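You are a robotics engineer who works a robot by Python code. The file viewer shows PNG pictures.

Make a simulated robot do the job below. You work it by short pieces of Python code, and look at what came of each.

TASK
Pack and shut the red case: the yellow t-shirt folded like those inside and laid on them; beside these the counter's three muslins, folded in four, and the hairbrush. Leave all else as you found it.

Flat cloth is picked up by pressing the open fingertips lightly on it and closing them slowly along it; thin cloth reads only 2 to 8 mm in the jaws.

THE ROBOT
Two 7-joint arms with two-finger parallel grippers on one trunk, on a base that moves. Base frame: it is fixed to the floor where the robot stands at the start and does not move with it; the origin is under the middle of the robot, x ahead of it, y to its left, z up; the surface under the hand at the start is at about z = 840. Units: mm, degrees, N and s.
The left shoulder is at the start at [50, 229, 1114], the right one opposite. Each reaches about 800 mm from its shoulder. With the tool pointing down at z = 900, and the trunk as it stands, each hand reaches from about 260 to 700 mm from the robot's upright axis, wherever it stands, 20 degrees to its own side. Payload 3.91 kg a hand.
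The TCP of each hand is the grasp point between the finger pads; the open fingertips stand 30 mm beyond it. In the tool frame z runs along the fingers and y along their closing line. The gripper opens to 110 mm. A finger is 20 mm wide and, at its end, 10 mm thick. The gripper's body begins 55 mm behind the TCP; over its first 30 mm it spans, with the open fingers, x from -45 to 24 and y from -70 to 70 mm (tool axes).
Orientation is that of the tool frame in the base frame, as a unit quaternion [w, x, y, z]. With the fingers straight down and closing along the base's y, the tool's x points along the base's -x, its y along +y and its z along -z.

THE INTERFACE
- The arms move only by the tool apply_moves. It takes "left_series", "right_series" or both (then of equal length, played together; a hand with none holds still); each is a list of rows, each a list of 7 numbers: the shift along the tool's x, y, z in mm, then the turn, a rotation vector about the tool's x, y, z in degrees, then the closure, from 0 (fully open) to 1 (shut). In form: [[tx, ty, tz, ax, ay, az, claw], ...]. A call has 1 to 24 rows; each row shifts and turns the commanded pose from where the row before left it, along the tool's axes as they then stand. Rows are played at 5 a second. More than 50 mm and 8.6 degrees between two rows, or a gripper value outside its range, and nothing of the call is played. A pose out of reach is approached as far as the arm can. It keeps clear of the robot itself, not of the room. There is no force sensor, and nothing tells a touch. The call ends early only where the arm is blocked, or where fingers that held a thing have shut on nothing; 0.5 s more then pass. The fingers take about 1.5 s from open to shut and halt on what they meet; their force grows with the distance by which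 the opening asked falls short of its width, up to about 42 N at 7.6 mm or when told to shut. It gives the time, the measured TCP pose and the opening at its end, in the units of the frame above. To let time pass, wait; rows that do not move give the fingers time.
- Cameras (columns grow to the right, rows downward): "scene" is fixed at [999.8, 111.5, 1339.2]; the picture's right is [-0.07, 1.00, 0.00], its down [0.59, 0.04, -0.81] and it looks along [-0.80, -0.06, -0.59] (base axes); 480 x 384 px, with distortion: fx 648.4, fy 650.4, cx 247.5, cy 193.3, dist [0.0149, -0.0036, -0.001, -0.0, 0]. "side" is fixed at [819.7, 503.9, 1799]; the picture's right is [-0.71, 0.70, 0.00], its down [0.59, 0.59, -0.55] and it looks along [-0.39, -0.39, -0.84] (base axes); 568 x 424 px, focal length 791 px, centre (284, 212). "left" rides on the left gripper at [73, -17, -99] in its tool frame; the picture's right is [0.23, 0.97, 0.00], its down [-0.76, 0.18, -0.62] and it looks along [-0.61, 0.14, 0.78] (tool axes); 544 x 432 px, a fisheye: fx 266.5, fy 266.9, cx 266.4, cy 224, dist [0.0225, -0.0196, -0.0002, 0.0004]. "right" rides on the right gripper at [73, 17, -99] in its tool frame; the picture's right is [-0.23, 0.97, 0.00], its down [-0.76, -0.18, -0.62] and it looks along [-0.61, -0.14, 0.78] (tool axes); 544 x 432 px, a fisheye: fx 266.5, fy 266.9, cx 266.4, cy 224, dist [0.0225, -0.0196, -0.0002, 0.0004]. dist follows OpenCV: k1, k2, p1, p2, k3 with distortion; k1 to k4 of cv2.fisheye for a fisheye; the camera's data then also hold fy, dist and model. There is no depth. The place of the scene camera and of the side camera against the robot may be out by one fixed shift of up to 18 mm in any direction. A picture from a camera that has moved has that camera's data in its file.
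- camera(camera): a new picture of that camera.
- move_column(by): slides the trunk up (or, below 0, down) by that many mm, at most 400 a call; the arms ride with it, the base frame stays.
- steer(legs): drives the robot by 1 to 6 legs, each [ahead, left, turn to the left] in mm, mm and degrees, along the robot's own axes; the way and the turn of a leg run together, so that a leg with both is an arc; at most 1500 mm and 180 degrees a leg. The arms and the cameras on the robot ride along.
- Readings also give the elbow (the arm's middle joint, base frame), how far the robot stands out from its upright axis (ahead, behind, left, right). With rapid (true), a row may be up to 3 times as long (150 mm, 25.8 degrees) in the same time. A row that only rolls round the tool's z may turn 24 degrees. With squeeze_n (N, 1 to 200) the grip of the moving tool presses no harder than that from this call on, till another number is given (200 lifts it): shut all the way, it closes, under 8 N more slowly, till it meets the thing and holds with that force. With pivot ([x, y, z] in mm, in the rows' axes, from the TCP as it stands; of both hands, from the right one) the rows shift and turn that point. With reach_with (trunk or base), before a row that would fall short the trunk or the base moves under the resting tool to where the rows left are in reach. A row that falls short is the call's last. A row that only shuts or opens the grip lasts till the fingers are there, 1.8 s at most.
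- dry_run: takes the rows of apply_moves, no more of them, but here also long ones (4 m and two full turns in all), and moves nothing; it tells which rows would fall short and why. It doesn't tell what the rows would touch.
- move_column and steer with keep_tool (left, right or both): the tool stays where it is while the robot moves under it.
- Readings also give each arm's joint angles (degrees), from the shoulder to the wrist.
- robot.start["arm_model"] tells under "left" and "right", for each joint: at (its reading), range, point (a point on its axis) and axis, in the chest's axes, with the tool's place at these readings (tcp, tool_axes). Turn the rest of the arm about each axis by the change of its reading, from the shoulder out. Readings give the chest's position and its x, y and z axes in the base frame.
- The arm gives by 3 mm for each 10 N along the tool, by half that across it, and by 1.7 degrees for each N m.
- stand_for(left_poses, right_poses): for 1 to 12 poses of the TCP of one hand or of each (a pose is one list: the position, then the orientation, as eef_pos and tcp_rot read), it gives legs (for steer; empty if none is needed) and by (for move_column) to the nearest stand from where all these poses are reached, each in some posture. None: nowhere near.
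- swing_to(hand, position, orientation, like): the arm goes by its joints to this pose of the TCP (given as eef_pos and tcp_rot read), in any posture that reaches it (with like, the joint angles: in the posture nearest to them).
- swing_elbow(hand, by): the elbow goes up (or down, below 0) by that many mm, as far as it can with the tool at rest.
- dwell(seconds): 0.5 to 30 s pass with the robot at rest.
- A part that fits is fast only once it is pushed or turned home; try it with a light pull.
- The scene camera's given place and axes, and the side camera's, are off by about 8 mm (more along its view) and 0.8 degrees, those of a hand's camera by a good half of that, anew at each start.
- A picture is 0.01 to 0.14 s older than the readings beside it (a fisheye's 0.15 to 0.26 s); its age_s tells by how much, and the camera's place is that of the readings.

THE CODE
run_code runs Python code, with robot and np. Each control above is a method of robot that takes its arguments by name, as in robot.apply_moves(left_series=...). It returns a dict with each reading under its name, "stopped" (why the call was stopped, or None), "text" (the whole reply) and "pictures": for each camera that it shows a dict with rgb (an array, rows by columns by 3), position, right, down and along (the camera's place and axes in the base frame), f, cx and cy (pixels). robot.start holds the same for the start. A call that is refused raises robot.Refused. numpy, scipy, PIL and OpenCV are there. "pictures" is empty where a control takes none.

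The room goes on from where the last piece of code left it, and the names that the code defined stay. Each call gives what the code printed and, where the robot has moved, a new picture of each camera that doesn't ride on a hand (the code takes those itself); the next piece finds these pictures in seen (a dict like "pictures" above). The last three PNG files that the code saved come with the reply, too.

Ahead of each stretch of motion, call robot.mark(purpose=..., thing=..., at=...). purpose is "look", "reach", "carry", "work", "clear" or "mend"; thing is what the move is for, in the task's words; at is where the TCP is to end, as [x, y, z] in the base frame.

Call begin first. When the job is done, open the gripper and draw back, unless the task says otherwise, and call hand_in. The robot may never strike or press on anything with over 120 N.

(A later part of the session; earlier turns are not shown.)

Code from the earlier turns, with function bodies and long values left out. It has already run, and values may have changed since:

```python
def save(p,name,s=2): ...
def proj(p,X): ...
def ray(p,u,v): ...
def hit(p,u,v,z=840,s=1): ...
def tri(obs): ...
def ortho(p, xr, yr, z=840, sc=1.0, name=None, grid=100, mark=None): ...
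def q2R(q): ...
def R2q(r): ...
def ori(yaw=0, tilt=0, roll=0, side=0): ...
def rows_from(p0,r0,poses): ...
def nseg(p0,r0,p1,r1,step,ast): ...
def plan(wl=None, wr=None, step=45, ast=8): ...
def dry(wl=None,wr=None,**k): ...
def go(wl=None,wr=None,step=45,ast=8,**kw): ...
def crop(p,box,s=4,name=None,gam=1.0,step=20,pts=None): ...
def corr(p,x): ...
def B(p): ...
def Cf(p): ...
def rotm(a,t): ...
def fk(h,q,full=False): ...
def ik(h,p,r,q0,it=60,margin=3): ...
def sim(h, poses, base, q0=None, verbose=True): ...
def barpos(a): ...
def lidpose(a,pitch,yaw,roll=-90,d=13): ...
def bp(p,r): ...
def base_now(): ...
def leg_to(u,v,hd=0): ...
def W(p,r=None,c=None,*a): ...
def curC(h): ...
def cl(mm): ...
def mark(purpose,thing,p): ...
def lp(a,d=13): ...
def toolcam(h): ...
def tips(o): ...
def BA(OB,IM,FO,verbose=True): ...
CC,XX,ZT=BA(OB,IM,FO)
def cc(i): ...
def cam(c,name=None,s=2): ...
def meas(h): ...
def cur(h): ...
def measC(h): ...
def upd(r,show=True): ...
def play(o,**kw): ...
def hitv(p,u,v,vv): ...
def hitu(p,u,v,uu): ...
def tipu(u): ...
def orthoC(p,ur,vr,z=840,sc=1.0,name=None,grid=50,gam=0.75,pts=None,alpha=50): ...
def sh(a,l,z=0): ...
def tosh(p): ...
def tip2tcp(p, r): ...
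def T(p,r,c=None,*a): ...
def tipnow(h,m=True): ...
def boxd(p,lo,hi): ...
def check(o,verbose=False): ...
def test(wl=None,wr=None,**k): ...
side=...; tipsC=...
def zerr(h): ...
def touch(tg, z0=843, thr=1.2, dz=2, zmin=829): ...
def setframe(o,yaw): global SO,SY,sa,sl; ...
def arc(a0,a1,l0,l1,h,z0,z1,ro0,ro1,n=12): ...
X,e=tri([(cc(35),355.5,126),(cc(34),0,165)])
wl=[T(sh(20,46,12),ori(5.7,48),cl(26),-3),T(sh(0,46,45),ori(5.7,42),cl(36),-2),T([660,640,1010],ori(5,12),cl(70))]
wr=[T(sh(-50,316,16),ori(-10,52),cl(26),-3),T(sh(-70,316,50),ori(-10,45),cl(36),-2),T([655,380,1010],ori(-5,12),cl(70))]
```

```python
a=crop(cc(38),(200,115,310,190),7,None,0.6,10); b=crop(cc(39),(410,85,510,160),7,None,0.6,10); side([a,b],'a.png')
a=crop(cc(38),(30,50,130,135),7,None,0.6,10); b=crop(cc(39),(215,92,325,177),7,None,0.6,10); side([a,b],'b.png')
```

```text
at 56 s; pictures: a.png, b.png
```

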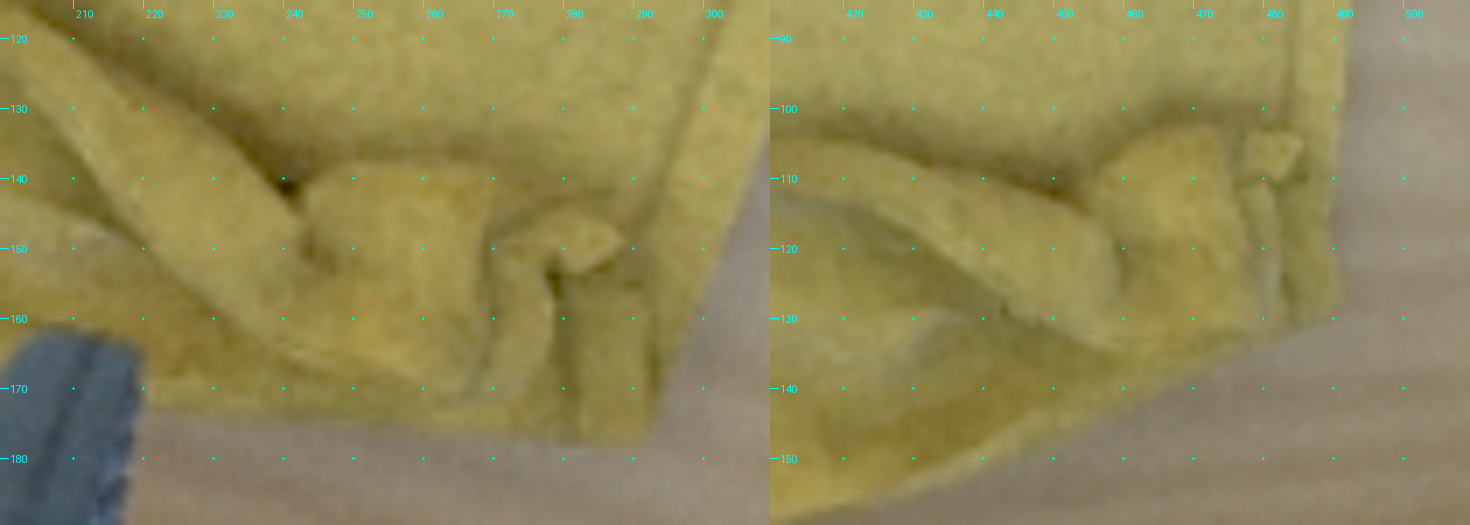

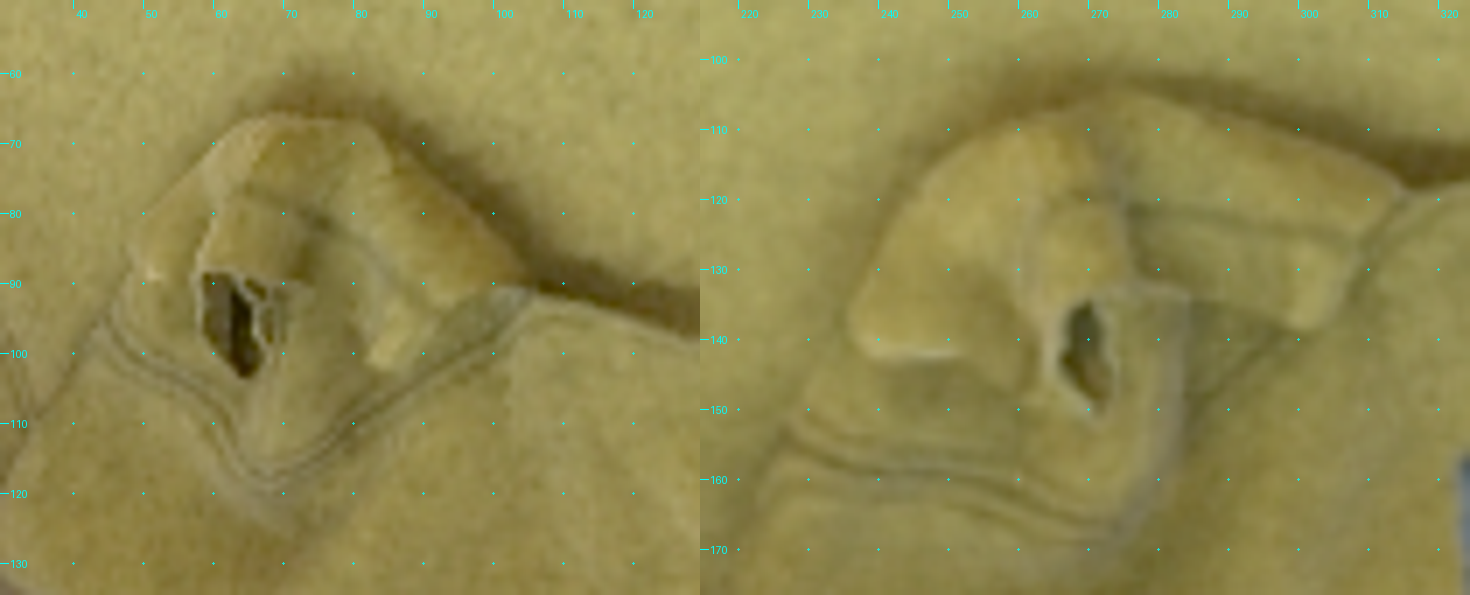

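```python
def t2(i,j,a,b,n=''):
    X,e=tri([(cc(i),*a),(cc(j),*b)]); X=Cf(X); print(n,X.round(1),e[0]); return X
for n,a,b in [('armpit',(105,91),(315.5,119)),('cornerB',(83,102),(303,138.5)),('cuff mid',(73,90),(282,133)),('hole top',(59,88.5),(268,134)),('hole bottom',(65,103.5),(271,151)),('A?',(51,89),(246,142.5)),('seam bend',(67,118),(272,167)),('shoulder',(44,95),(227,153)),
 ('hem curl tip',(288,149),(485.5,105.5)),('hem curl notch',(278,152),(479,110.5)),('hem fold corner',(292,178),(491,129.5)),('top layer corner',(266,172),(478,132)),('top layer edge',(240,165),(457,134)),('notch',(241,141),(454.5,112)),('belly corner',(269,139),(475,103))]: t2(38,39,a,b,n)
```

```text
armpit [717.8 432.4 845.8] 2.7
cornerB [724.7 412.5 868.4] 3.0
cuff mid [714.3 392.1 861.5] 3.7
hole top [706.2 378.3 872.4] 2.3
hole bottom [736.5 373.6 858.7] 2.8
A? [716.5 350.1 858.3] 2.6
seam bend [764.8 367.  851.4] 2.8
shoulder [734.5 319.1 842.1] 0.7
hem curl tip [735.9 673.6 851. ] 3.2
hem curl notch [744.9 663.9 849.3] 2.5
hem fold corner [778.4 695.5 850.6] 3.3
top layer corner [771.1 657.3 861.9] 2.7
top layer edge [774.8 623.6 855.7] 1.6
notch [740.9 616.  853. ] 1.7
belly corner [726.4 646.3 857.3] 3.2
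at 56 s; pictures: none, as the robot has not moved
```

```python
rL=ori(-84,0); rR=ori(0,5)
wl=[T([769,653,885],rL,cl(36))]
wr=[T([718,376,895],rR,cl(36))]
if test(wl,wr):
    mark('mend','yellow t-shirt',Cf(wr[-1][0]))
    go(wl,wr)
    pl=cam('left','a.png'); pr=cam('right','b.png')
    a=orthoC(pl,(690,830),(590,730),857,5,grid=20,pts=tipsC('left')); b=orthoC(pr,(650,790),(310,450),865,5,grid=20,pts=tipsC('right'))
    side([a,b],'c.png')
```

```text
left ik 157.3 case 290 (row 10) lid 370 wall/counter 72 q [ 125.   35. -144.  118. -106.   47. -169.]
right ik 0.2 case 81 (row 11) lid 219 wall/counter 138 q [ 108.   22. -112.  100.  -81.   72. -105.]
hands apart 60 (row 10)
12 rows: left hand would fall short: row 8, 9, 10, 11, 12 (row 8: joint 7 at its end (1 is at the shoulder); short by 13.0 mm and 7.0 degrees; another posture of the arm reaches the last pose; with reach_with the robot looks for a place from which the rows are in reach)
at 56 s; pictures: scene, side
```

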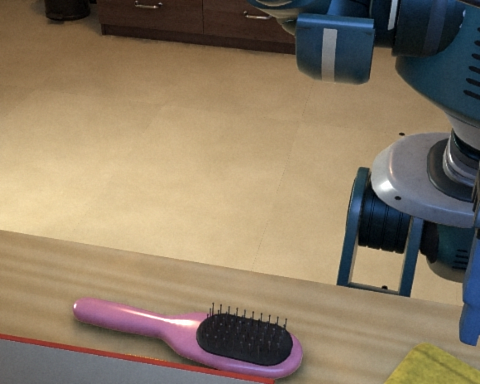

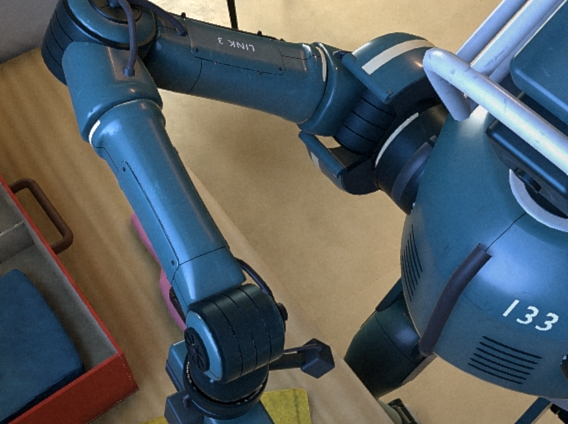

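```python
rL=ori(96,0); rR=ori(0,5)
wl=[T([769,653,885],rL,cl(36))]
wr=[T([718,376,895],rR,cl(36))]
if test(wl,wr):
    mark('mend','yellow t-shirt',Cf(wr[-1][0]))
    go(wl,wr)
    pl=cam('left','a.png'); pr=cam('right','b.png')
    a=orthoC(pl,(690,830),(590,730),857,5,grid=20,pts=tipsC('left')); b=orthoC(pr,(650,790),(310,450),865,5,grid=20,pts=tipsC('right'))
    side([a,b],'c.png')
```

```text
left ik 0.0 case 333 (row 8) lid 372 wall/counter 130 q [  97.   43. -101.   91.  -85.   83.  -37.]
right ik 0.2 case 81 (row 11) lid 219 wall/counter 138 q [ 108.   22. -112.  100.  -81.   72. -105.]
hands apart 104 (row 7)
12 rows: every row is in reach
t 59.1 stop None | L [768.9 652.6 913.8] 36.0 | R [714.6 376.7 927.1] 36.1 | base [ 262.8  432.2 1114.9    0.1]
  left err [-0.1 -0.4 -1.2] 0.3 joints [95.7, 42.3, -100.2, 90.0, -85.9, 83.9, -37.1] elbow [ 551.  856. 1135.]
  right err [-0.8  0.7  1.3] 0.3 joints [107.6, 22.0, -111.2, 99.8, -80.8, 71.8, -105.4] elbow [ 595.  105. 1197.]
pic 40 left [ 794.  581. 1012.]
pic 41 right [ 633.  394. 1019.]
at 59 s; pictures: scene, side, a.png, b.png, c.png
```

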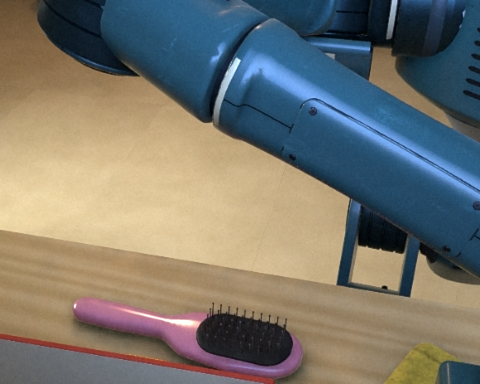

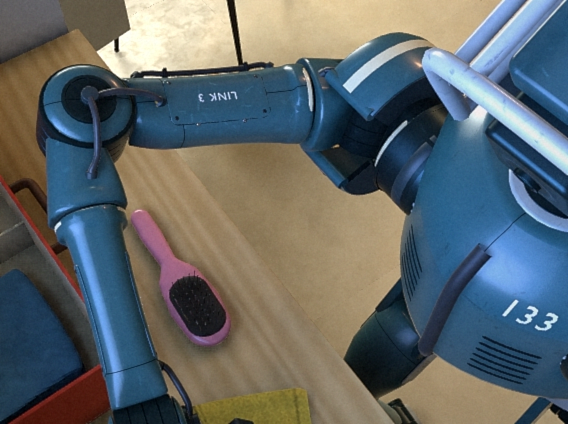

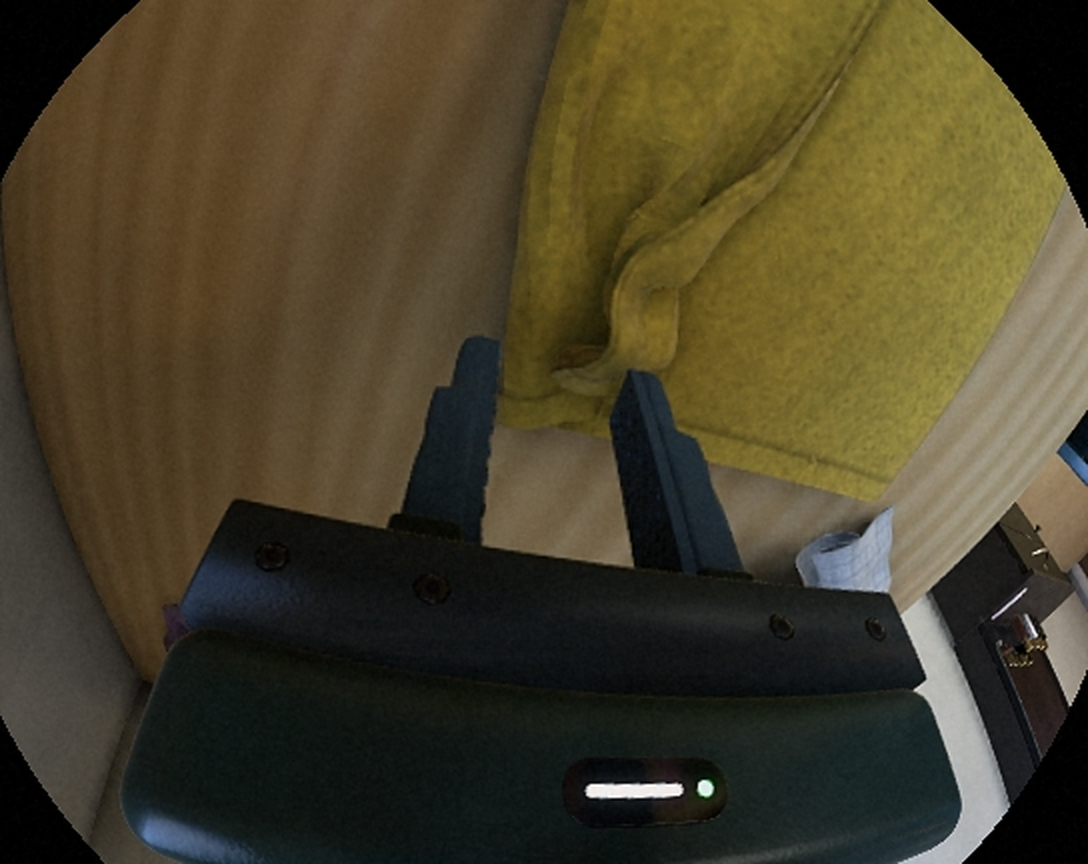

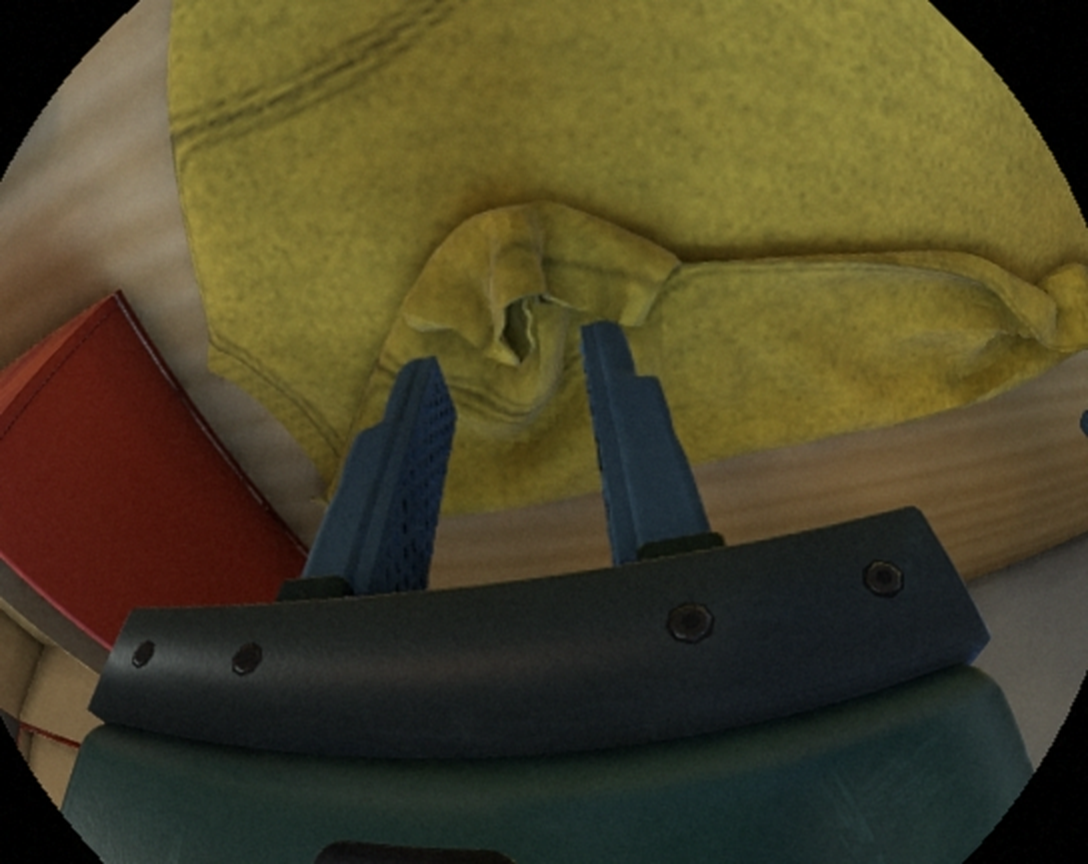

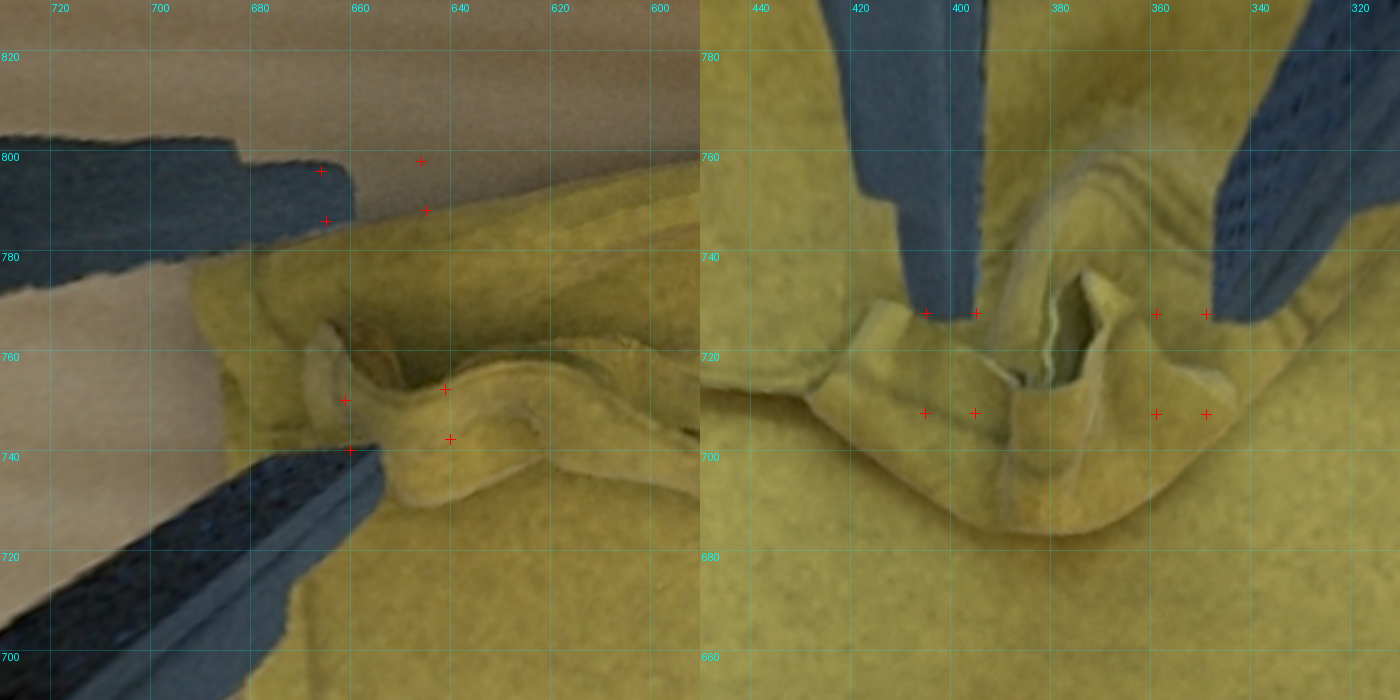

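```python
t2(38,40,(266,172),(277,187),'ridge tip'); t2(38,40,(240,165),(309,140),'edge bend'); t2(38,40,(292,178),(249,213),'fold corner'); t2(38,40,(241,141),(339,144),'notch')
t2(38,41,(59,88.5),(254,152),'hole top'); t2(38,41,(65,103.5),(259,182),'hole bottom'); t2(38,41,(83,102),(322,162),'B'); t2(38,41,(105,91),(340,131),'armpit')
crop(cc(40),(230,90,380,240),6,'a.png',0.6,10); crop(cc(41),(180,85,360,235),6,'b.png',0.6,10)
```

```text
ridge tip [766.  658.3 865.6] 2.0
edge bend [761.3 622.3 870. ] 0.4
fold corner [774.7 696.  851.2] 1.2
notch [737.7 618.5 856.2] 2.8
hole top [708.4 376.  869.6] 2.8
hole bottom [737.6 372.3 857.3] 2.9
B [722.9 414.7 871. ] 2.9
armpit [717.2 433.1 845.9] 2.3
at 59 s; pictures: a.png, b.png
```

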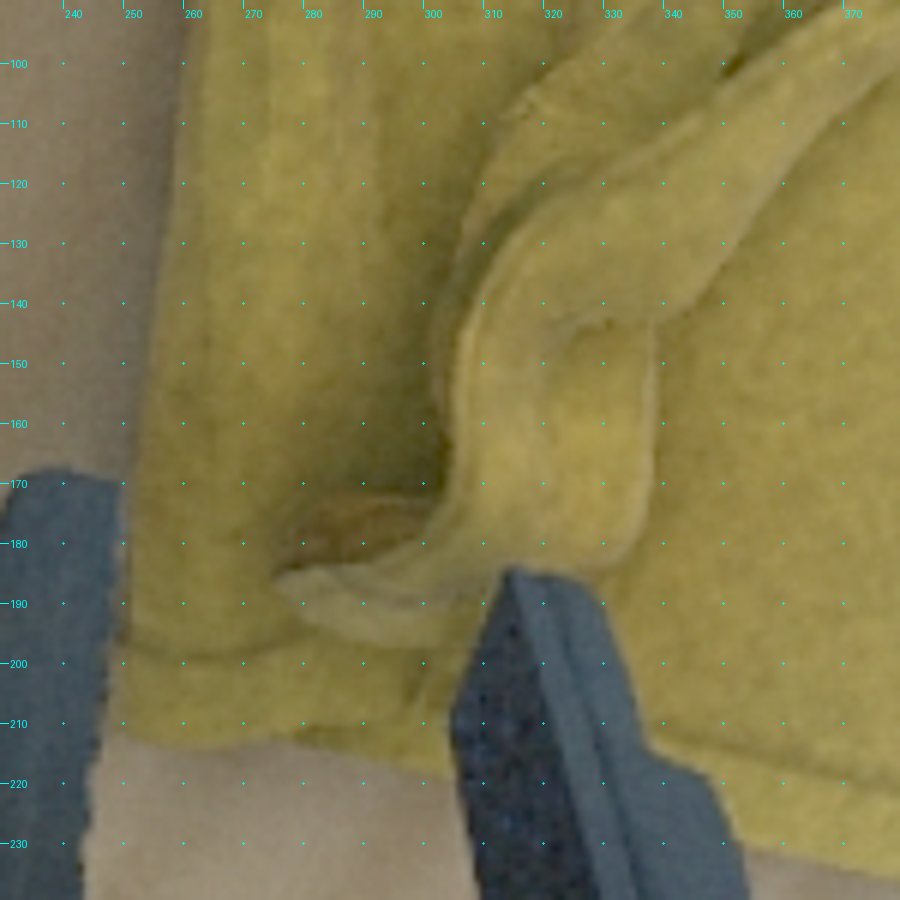

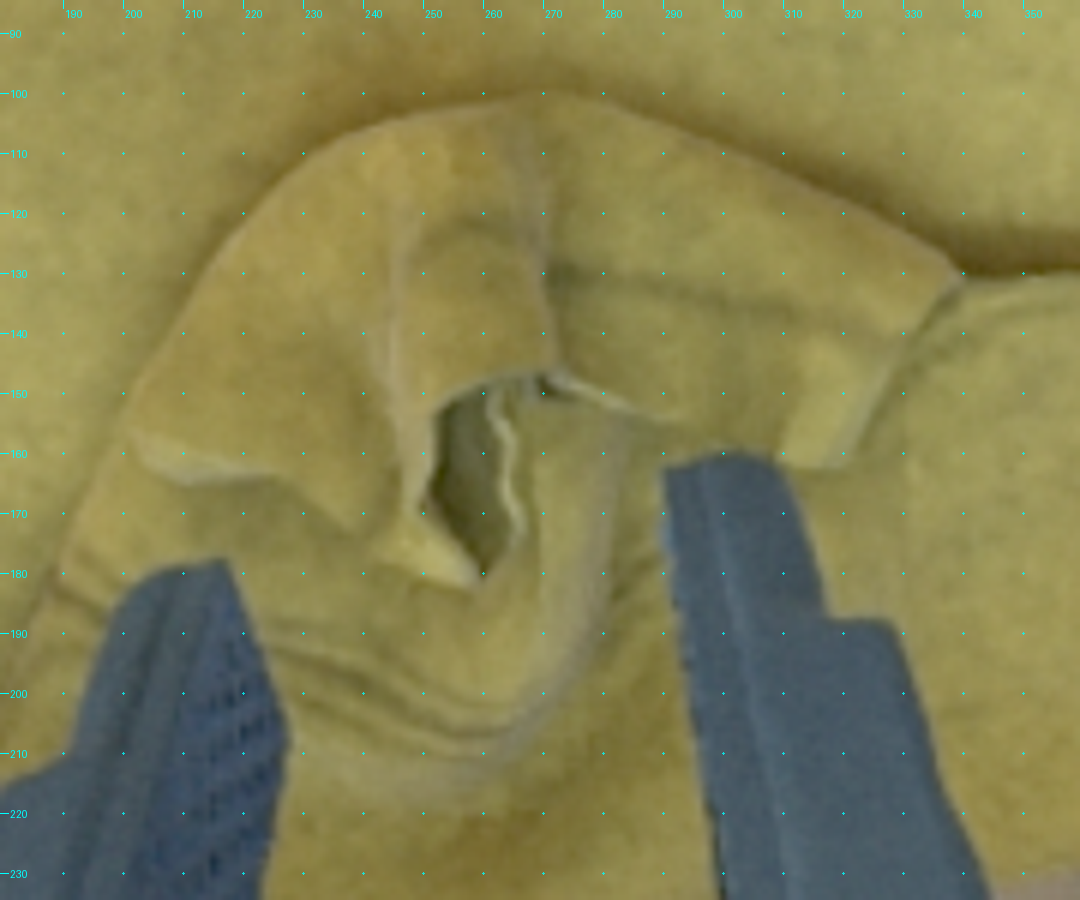

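```python
wl=[T([756,650,860],rL,cl(36),15),W(None,None,1.0,-5),W(None,None,None,-1)]
wr=[T([704,378,858.5],rR,cl(30),15),W(None,None,1.0,-5),W(None,None,None,-1)]
go(wl,wr)
pl=cam('left','a.png'); pr=cam('right','b.png')
```

```text
t 67.0 stop None | L [755.8 649.  888.8] 2.7 | R [701.1 379.3 891.5] 3.6 | base [ 262.8  432.2 1115.7    0.1]
  left err [-0.2 -1.  -1.2] 0.4 joints [94.2, 43.5, -102.4, 93.5, -87.5, 80.1, -35.0] elbow [ 547.  860. 1129.]
  right err [-0.2  1.3  2.2] 0.5 joints [104.5, 21.4, -113.6, 102.4, -85.3, 68.3, -101.2] elbow [ 600.  108. 1182.]
pic 42 left [781. 578. 988.]
pic 43 right [619. 396. 984.]
at 67 s; pictures: scene, side, a.png, b.png
```

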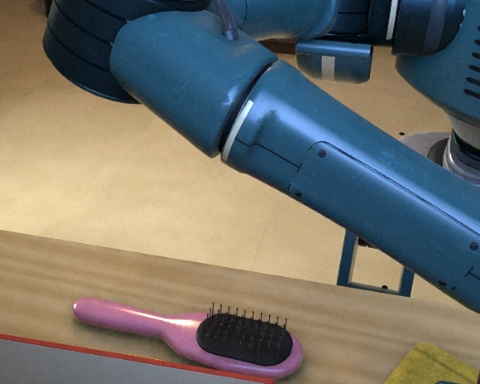

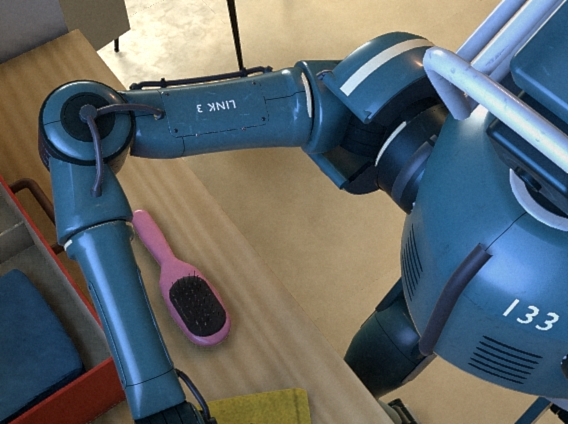

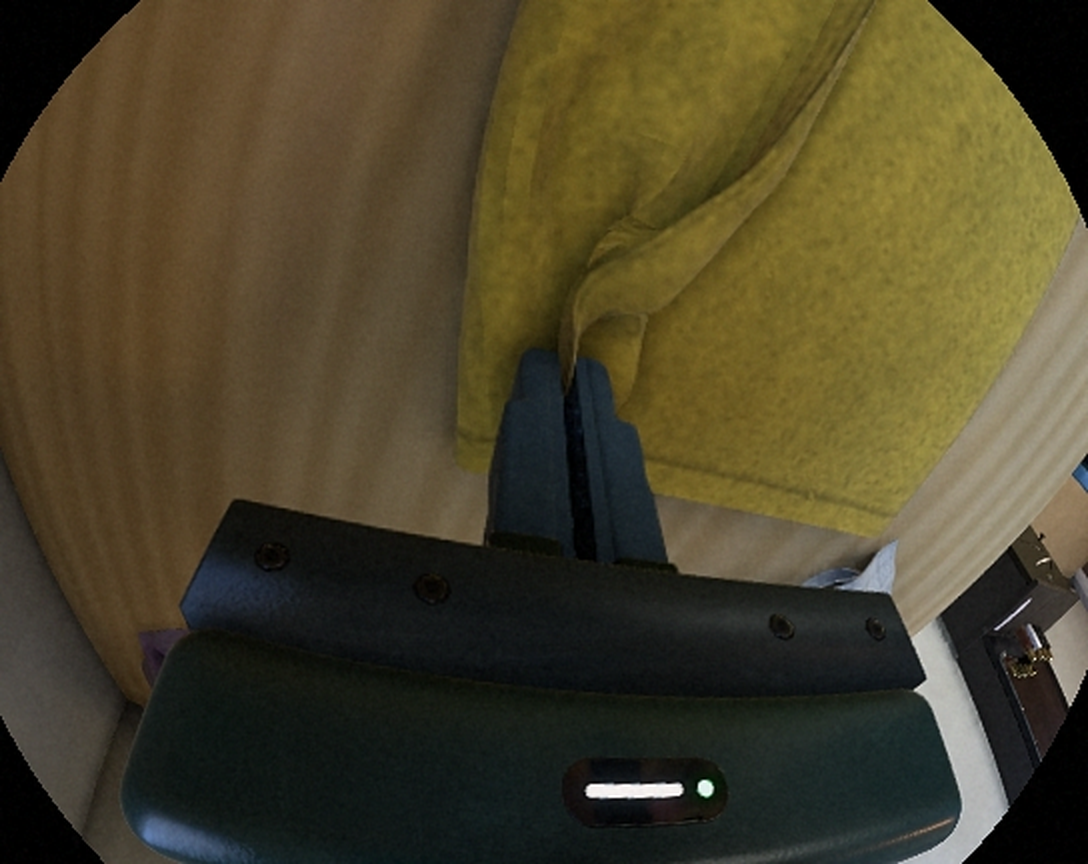

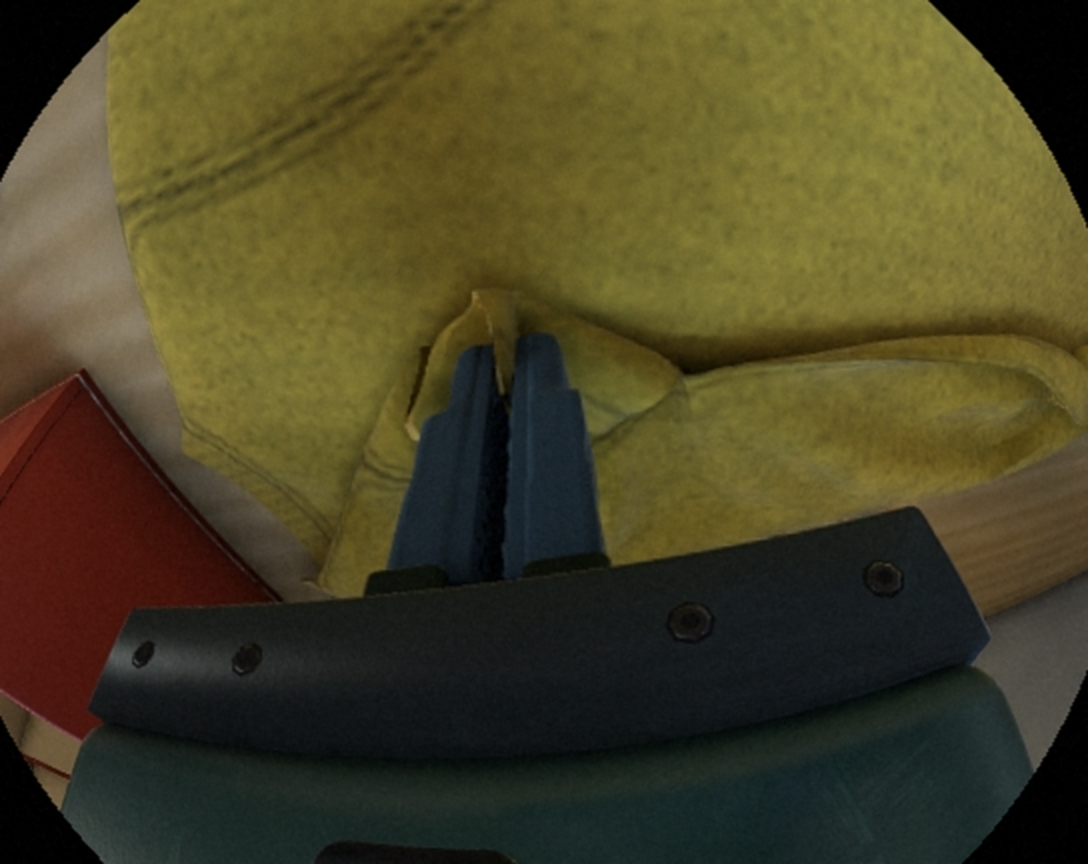

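```python
setframe((736.6,692.7),4.1)
print(tosh(tipnow('left')),tosh(tipnow('right')))
wl=[T(sh(50,36,55),ori(95,0),None,-3),T(sh(96,24,66),ori(94,0),None,-4)]
wr=[T(sh(15,315,85),ori(0,15),None,-3),T(sh(97,315,138),ori(4,22),None,-4)]
if test(wl,wr):
    mark('mend','yellow t-shirt',Cf(wr[-1][0]))
    go(wl,wr)
    pl=cam('left','a.png'); pr=cam('right','b.png')
```

```text
[16. 45.] [-55. 310.]
left ik 0.3 case 339 (row 0) lid 371 wall/counter 117 q [  97.   36. -100.   70.  -83.   86.  -52.]
right ik 0.0 case 81 (row 0) lid 126 wall/counter 123 q [ 111.   16. -108.   78.  -87.   70. -122.]
hands apart 120 (row 0)
7 rows: every row is in reach
t 69.1 stop None | L [833.6 674.8 935.7] 2.7 | R [ 844.3  385.5 1011.1] 3.6 | base [ 262.8  432.2 1114.4    0.1]
  left err [-0.5 -0.8 -0.3] 0.3 joints [96.3, 35.2, -99.1, 69.6, -83.3, 86.5, -52.4] elbow [ 572.  825. 1140.]
  right err [-0.4  0.9  1.5] 0.4 joints [110.9, 15.8, -108.3, 77.9, -86.3, 70.1, -121.8] elbow [ 597.  138. 1217.]
pic 44 left [ 856.  603. 1034.]
pic 45 right [ 739.  395. 1075.]
at 69 s; pictures: scene, side, a.png, b.png
```

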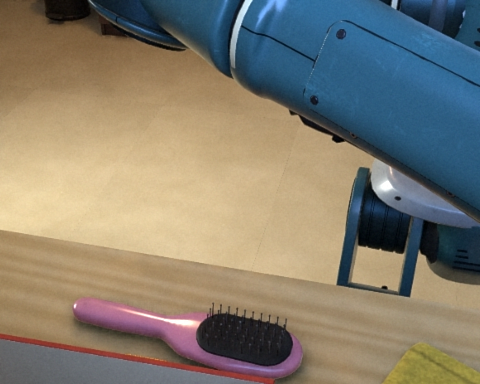

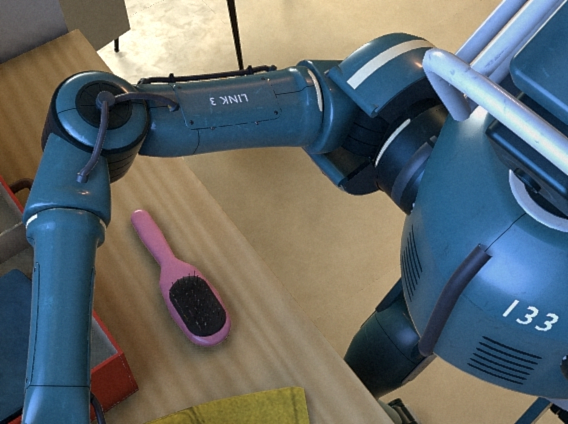

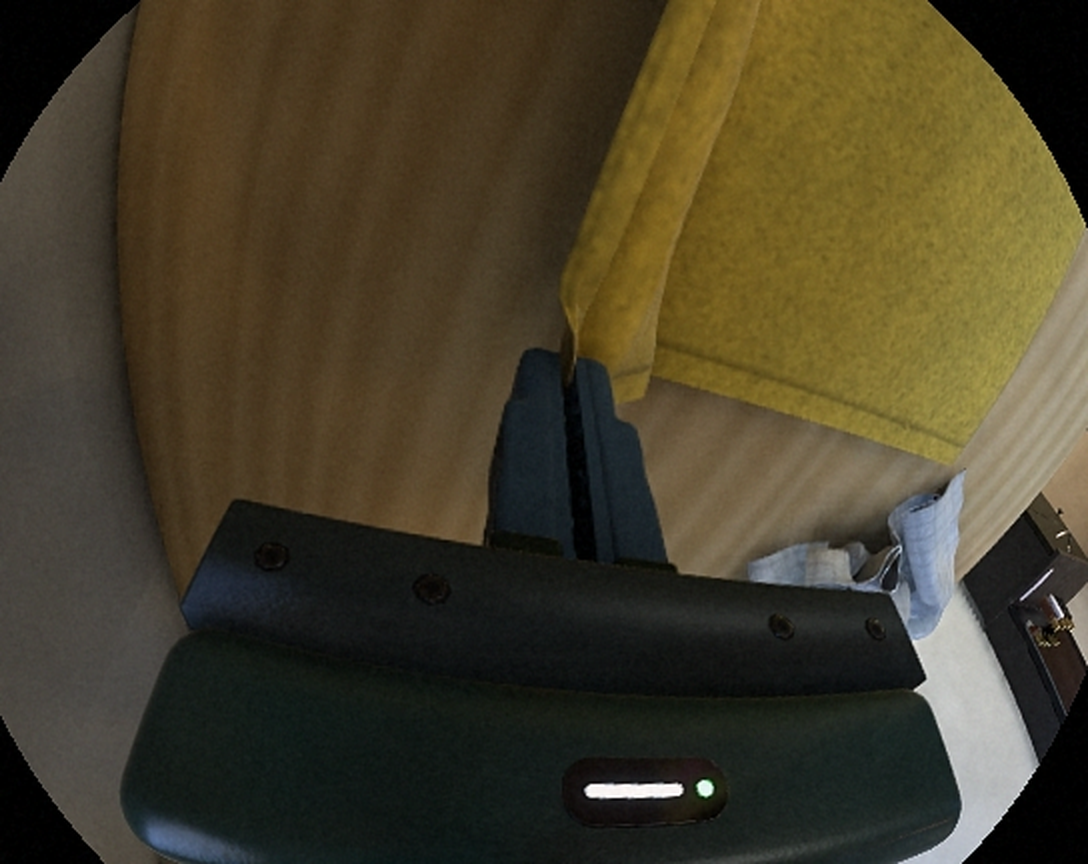

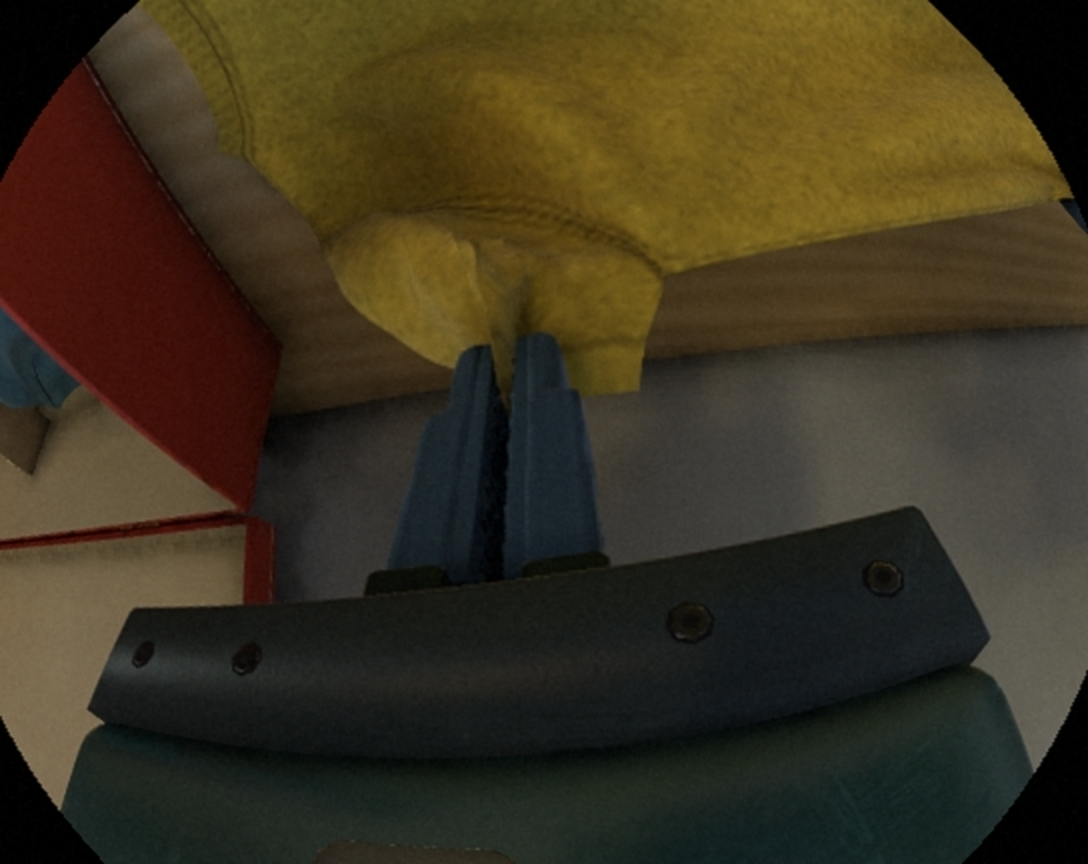

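```python
def H(i,x,y,z=843):
    X=Cf(hit(cc(i),x,y,z,2)); return X
for n,i,x,y,z in [('near hem corner',44,955,462,842),('step',44,652,378,843),('step2',44,642,399,860),('near edge',44,1075,250,842),('far collar',45,222,152,843),('shoulder edge',45,290,200,845)]:
    X=H(i,x,y,z); print(n,X.round(),tosh(X))
sc=corr(seen['scene'],CC['scene']); sd=corr(seen['side'],CC['side'])
print('near sleeve tip',Cf(hit(sc,420,342,841)).round(),Cf(hit(sd,304,387,841)).round())
print('armpit',[hitv(cc(45),331,137,v).round() for v in (425,432,440)])
print('B',[hitv(cc(45),320,195,v).round() for v in (415,425,435)])
crop(cc(44),(250,60,400,230),6,'a.png',0.6,10)
```

```text
near hem corner [574. 682. 842.] [-163.   -1.]
step [782. 696. 843.] [46.  0.]
step2 [789. 697. 860.] [53. -1.]
near edge [585. 533. 842.] [-163.  148.]
far collar [827. 262. 843.] [ 59. 436.]
shoulder edge [864. 283. 845.] [ 98. 417.]
near sleeve tip [505. 337. 841.] [500. 338. 841.]
armpit [array([834., 425., 978.]), array([856., 432., 954.]), array([881., 440., 927.])]
B [array([ 846.,  415., 1001.]), array([903., 425., 962.]), array([960., 435., 922.])]
at 69 s; pictures: a.png
```

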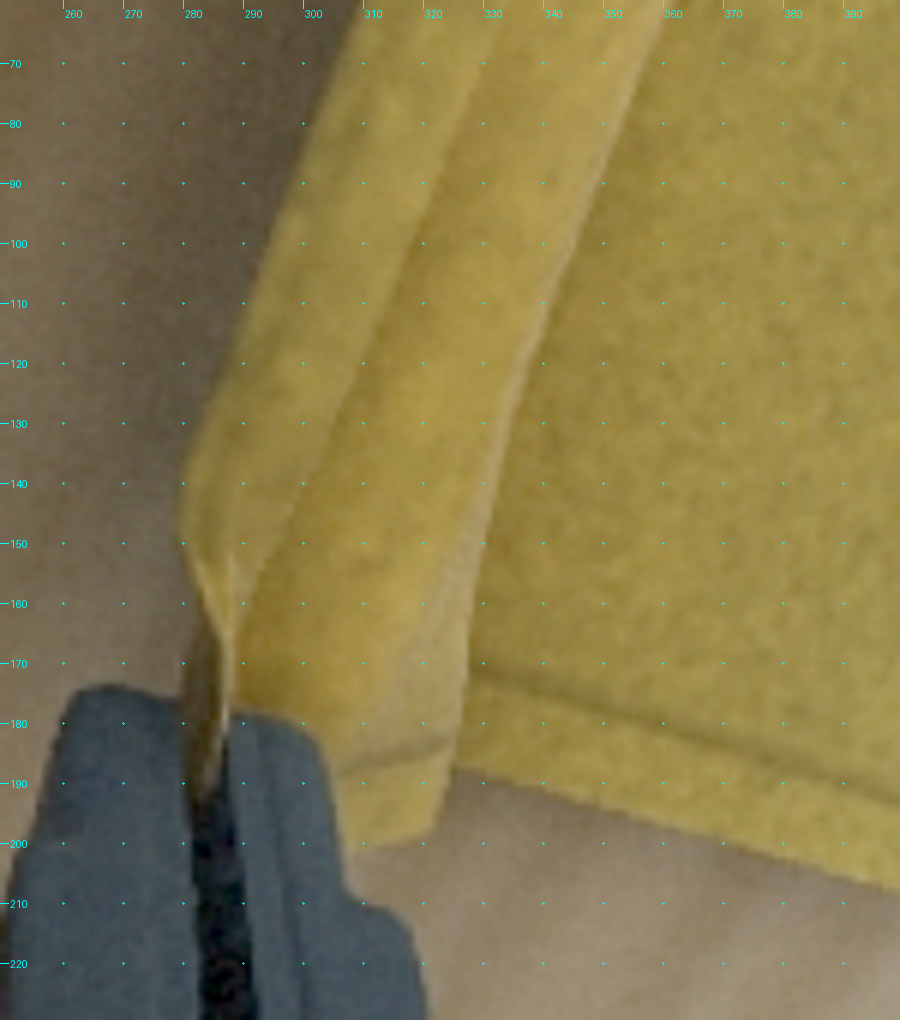

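```python
wl=[T(sh(148,22,26),ori(4,12,90),None,-4)]
wr=[T(sh(184,293,46),ori(8,30),None,-4)]
if test(wl,wr):
    mark('mend','yellow t-shirt',Cf(wr[-1][0]))
    go(wl,wr)
    pl=cam('left','a.png'); pr=cam('right','b.png')
    a=orthoC(pl,(540,960),(480,760),843,2,grid=50,pts=[sh(a,l) for l in range(0,450,50) for a in(-164,85,164)]); b=orthoC(pr,(640,1040),(220,600),843,2,grid=50,pts=[sh(a,l) for l in range(0,450,50) for a in(-164,85,164)])
    side([a,b],'c.png')
```

```text
left ik 0.0 case 365 (row 2) lid 371 wall/counter 97 q [  92.   35. -101.   68.  -92.   73.  -52.]
right ik 0.0 case 104 (row 2) lid 114 wall/counter 106 q [  97.    5. -112.   57.  -95.   55. -130.]
hands apart 115 (row 3)
4 rows: every row is in reach
t 70.6 stop None | L [879.  679.4 897.3] 2.7 | R [926.2 411.7 918.5] 3.6 | base [ 262.8  432.2 1114.4    0.1]
  left err [-0.5 -1.5 -0.1] 0.2 joints [92.1, 33.8, -100.2, 66.7, -92.2, 72.9, -52.3] elbow [ 577.  818. 1121.]
  right err [-0.   0.2  1.5] 0.2 joints [96.9, 5.1, -111.3, 55.7, -94.9, 55.5, -131.0] elbow [ 621.  195. 1144.]
pic 46 left [881. 607. 997.]
pic 47 right [812. 414. 968.]
at 71 s; pictures: scene, side, a.png, b.png, c.png
```

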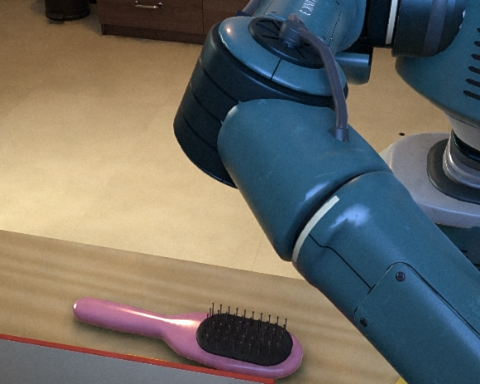

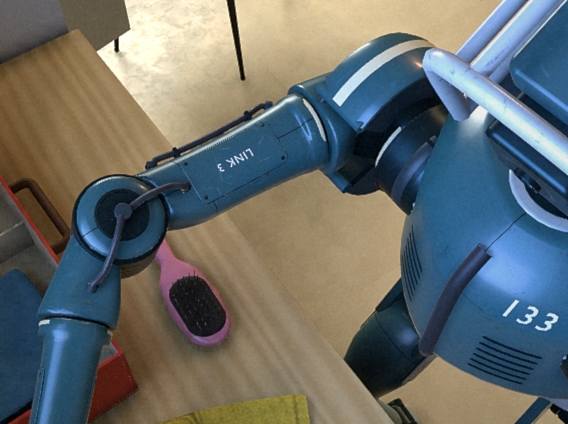

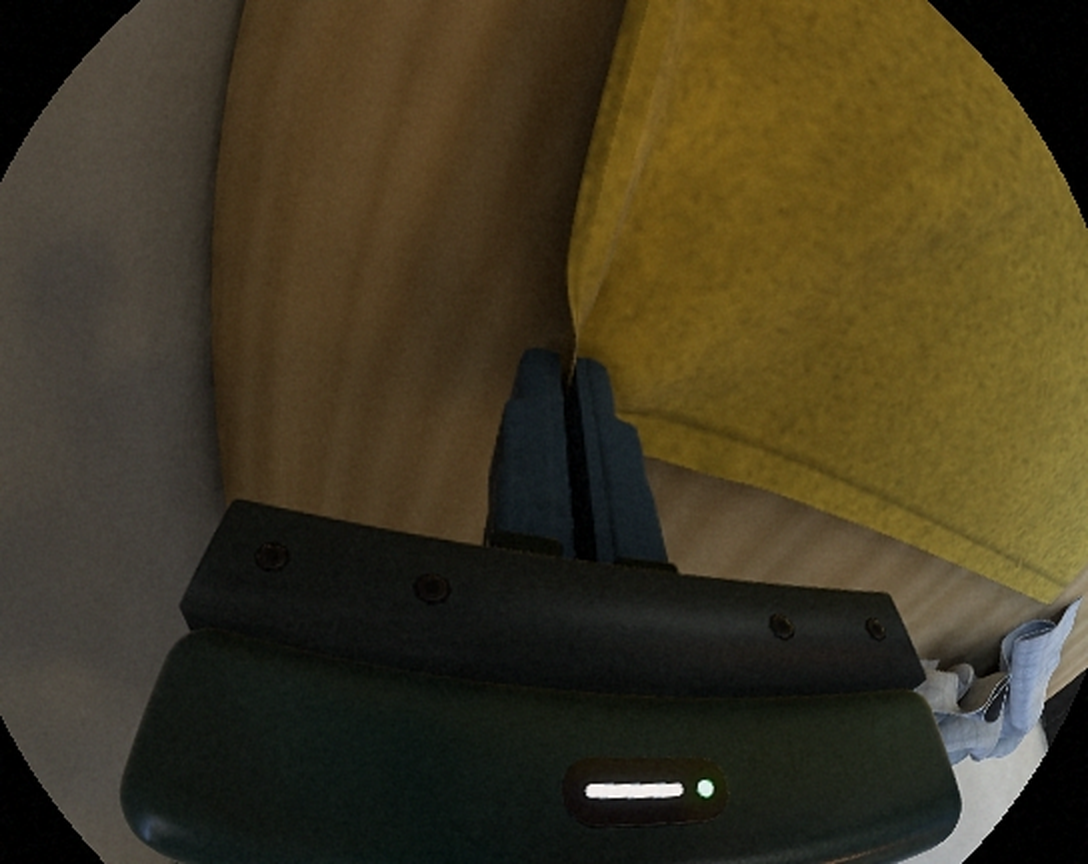

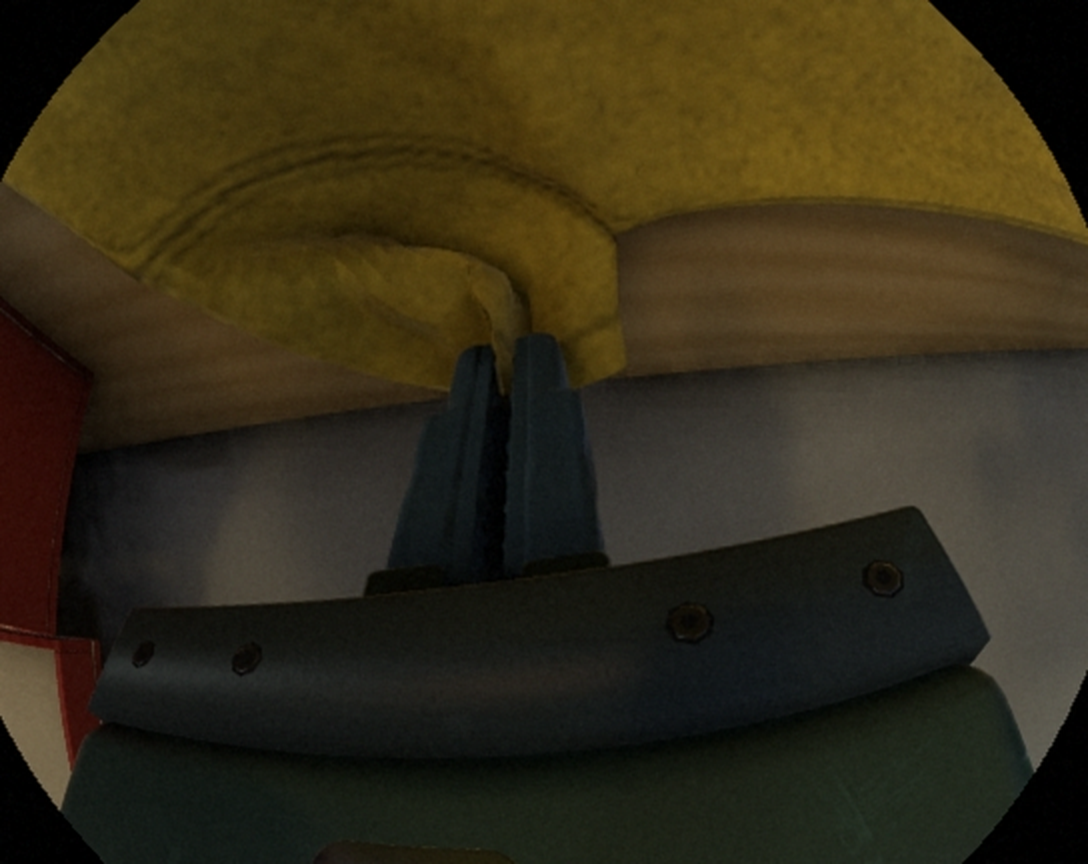

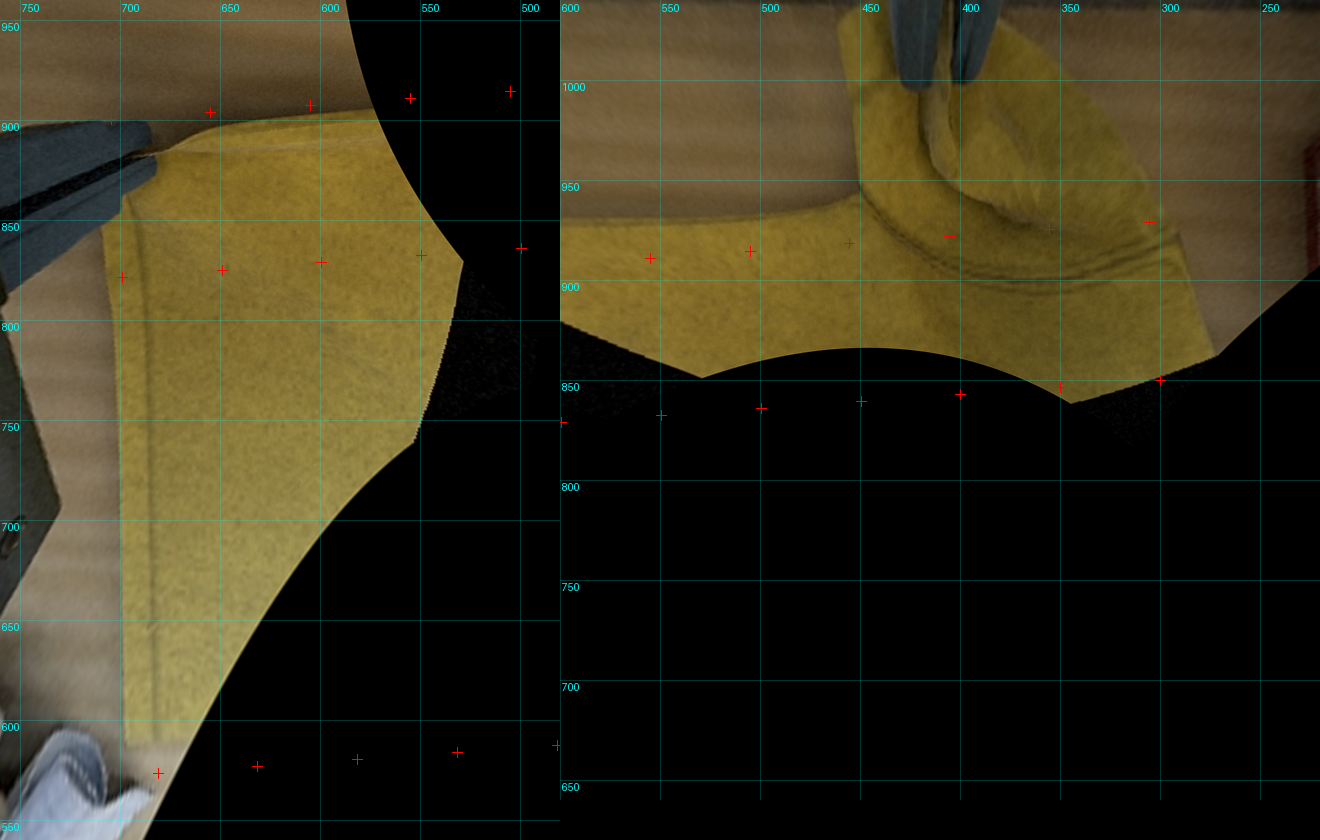

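```python
sd=corr(seen['side'],CC['side']); print('near sleeve tip',Cf(hit(sd,306.5,395,841)).round())
setframe((751,699.5),2.9)
print(tosh(tipnow('left')),tosh(tipnow('right')))
lL=tosh(tipnow('left'))[1]
wl=[T(sh(85,lL,62),ori(3,20,90),None,-4),T(sh(33,lL,10),ori(3,42,90),None,-6)]
wr=[T(sh(85,293,116),ori(3,32),None,-4),T(sh(-22,293,14),ori(-4,50),None,-6)]
if test(wl,wr):
    mark('work','yellow t-shirt',Cf(wr[-1][0]))
    go(wl,wr)
    pl=cam('left','a.png'); pr=cam('right','b.png')
    a=orthoC(pl,(600,960),(480,760),846,2,grid=50,pts=[sh(a,l) for l in range(0,450,50) for a in(-164,85,164)]); b=orthoC(pr,(600,960),(220,600),846,2,grid=50,pts=[sh(a,l) for l in range(0,450,50) for a in(-164,85,164)])
    side([a,b],'c.png')
```

```text
near sleeve tip [504. 348. 841.]
[133.  26.] [175. 295.]
left ik 0.0 case 354 (row 9) lid 373 wall/counter 33 q [  89.   58. -108.  120. -144.   62.   -7.]
right ik 0.1 case 109 (row 0) lid 121 wall/counter 28 q [ 104.    8. -126.  116. -139.   79.  -51.]
hands apart 104 (row 9)
10 rows: every row is in reach
t 73.5 stop None | L [765.  673.4 878.4] 2.6 | R [720.9 409.  883.1] 3.6 | base [ 262.8  432.2 1114.7    0.1]
  left err [-0.3 -0.8 -0.6] 0.2 joints [89.1, 57.7, -108.0, 119.5, -143.8, 62.3, -6.7] elbow [ 491.  914. 1106.]
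  right err [-0.1  1.7  2.2] 0.4 joints [104.2, 8.1, -125.0, 115.9, -139.0, 79.3, -51.9] elbow [ 615.  176. 1179.]
pic 48 left [716. 597. 963.]
pic 49 right [599. 434. 891.]
at 74 s; pictures: scene, side, a.png, b.png, c.png
```

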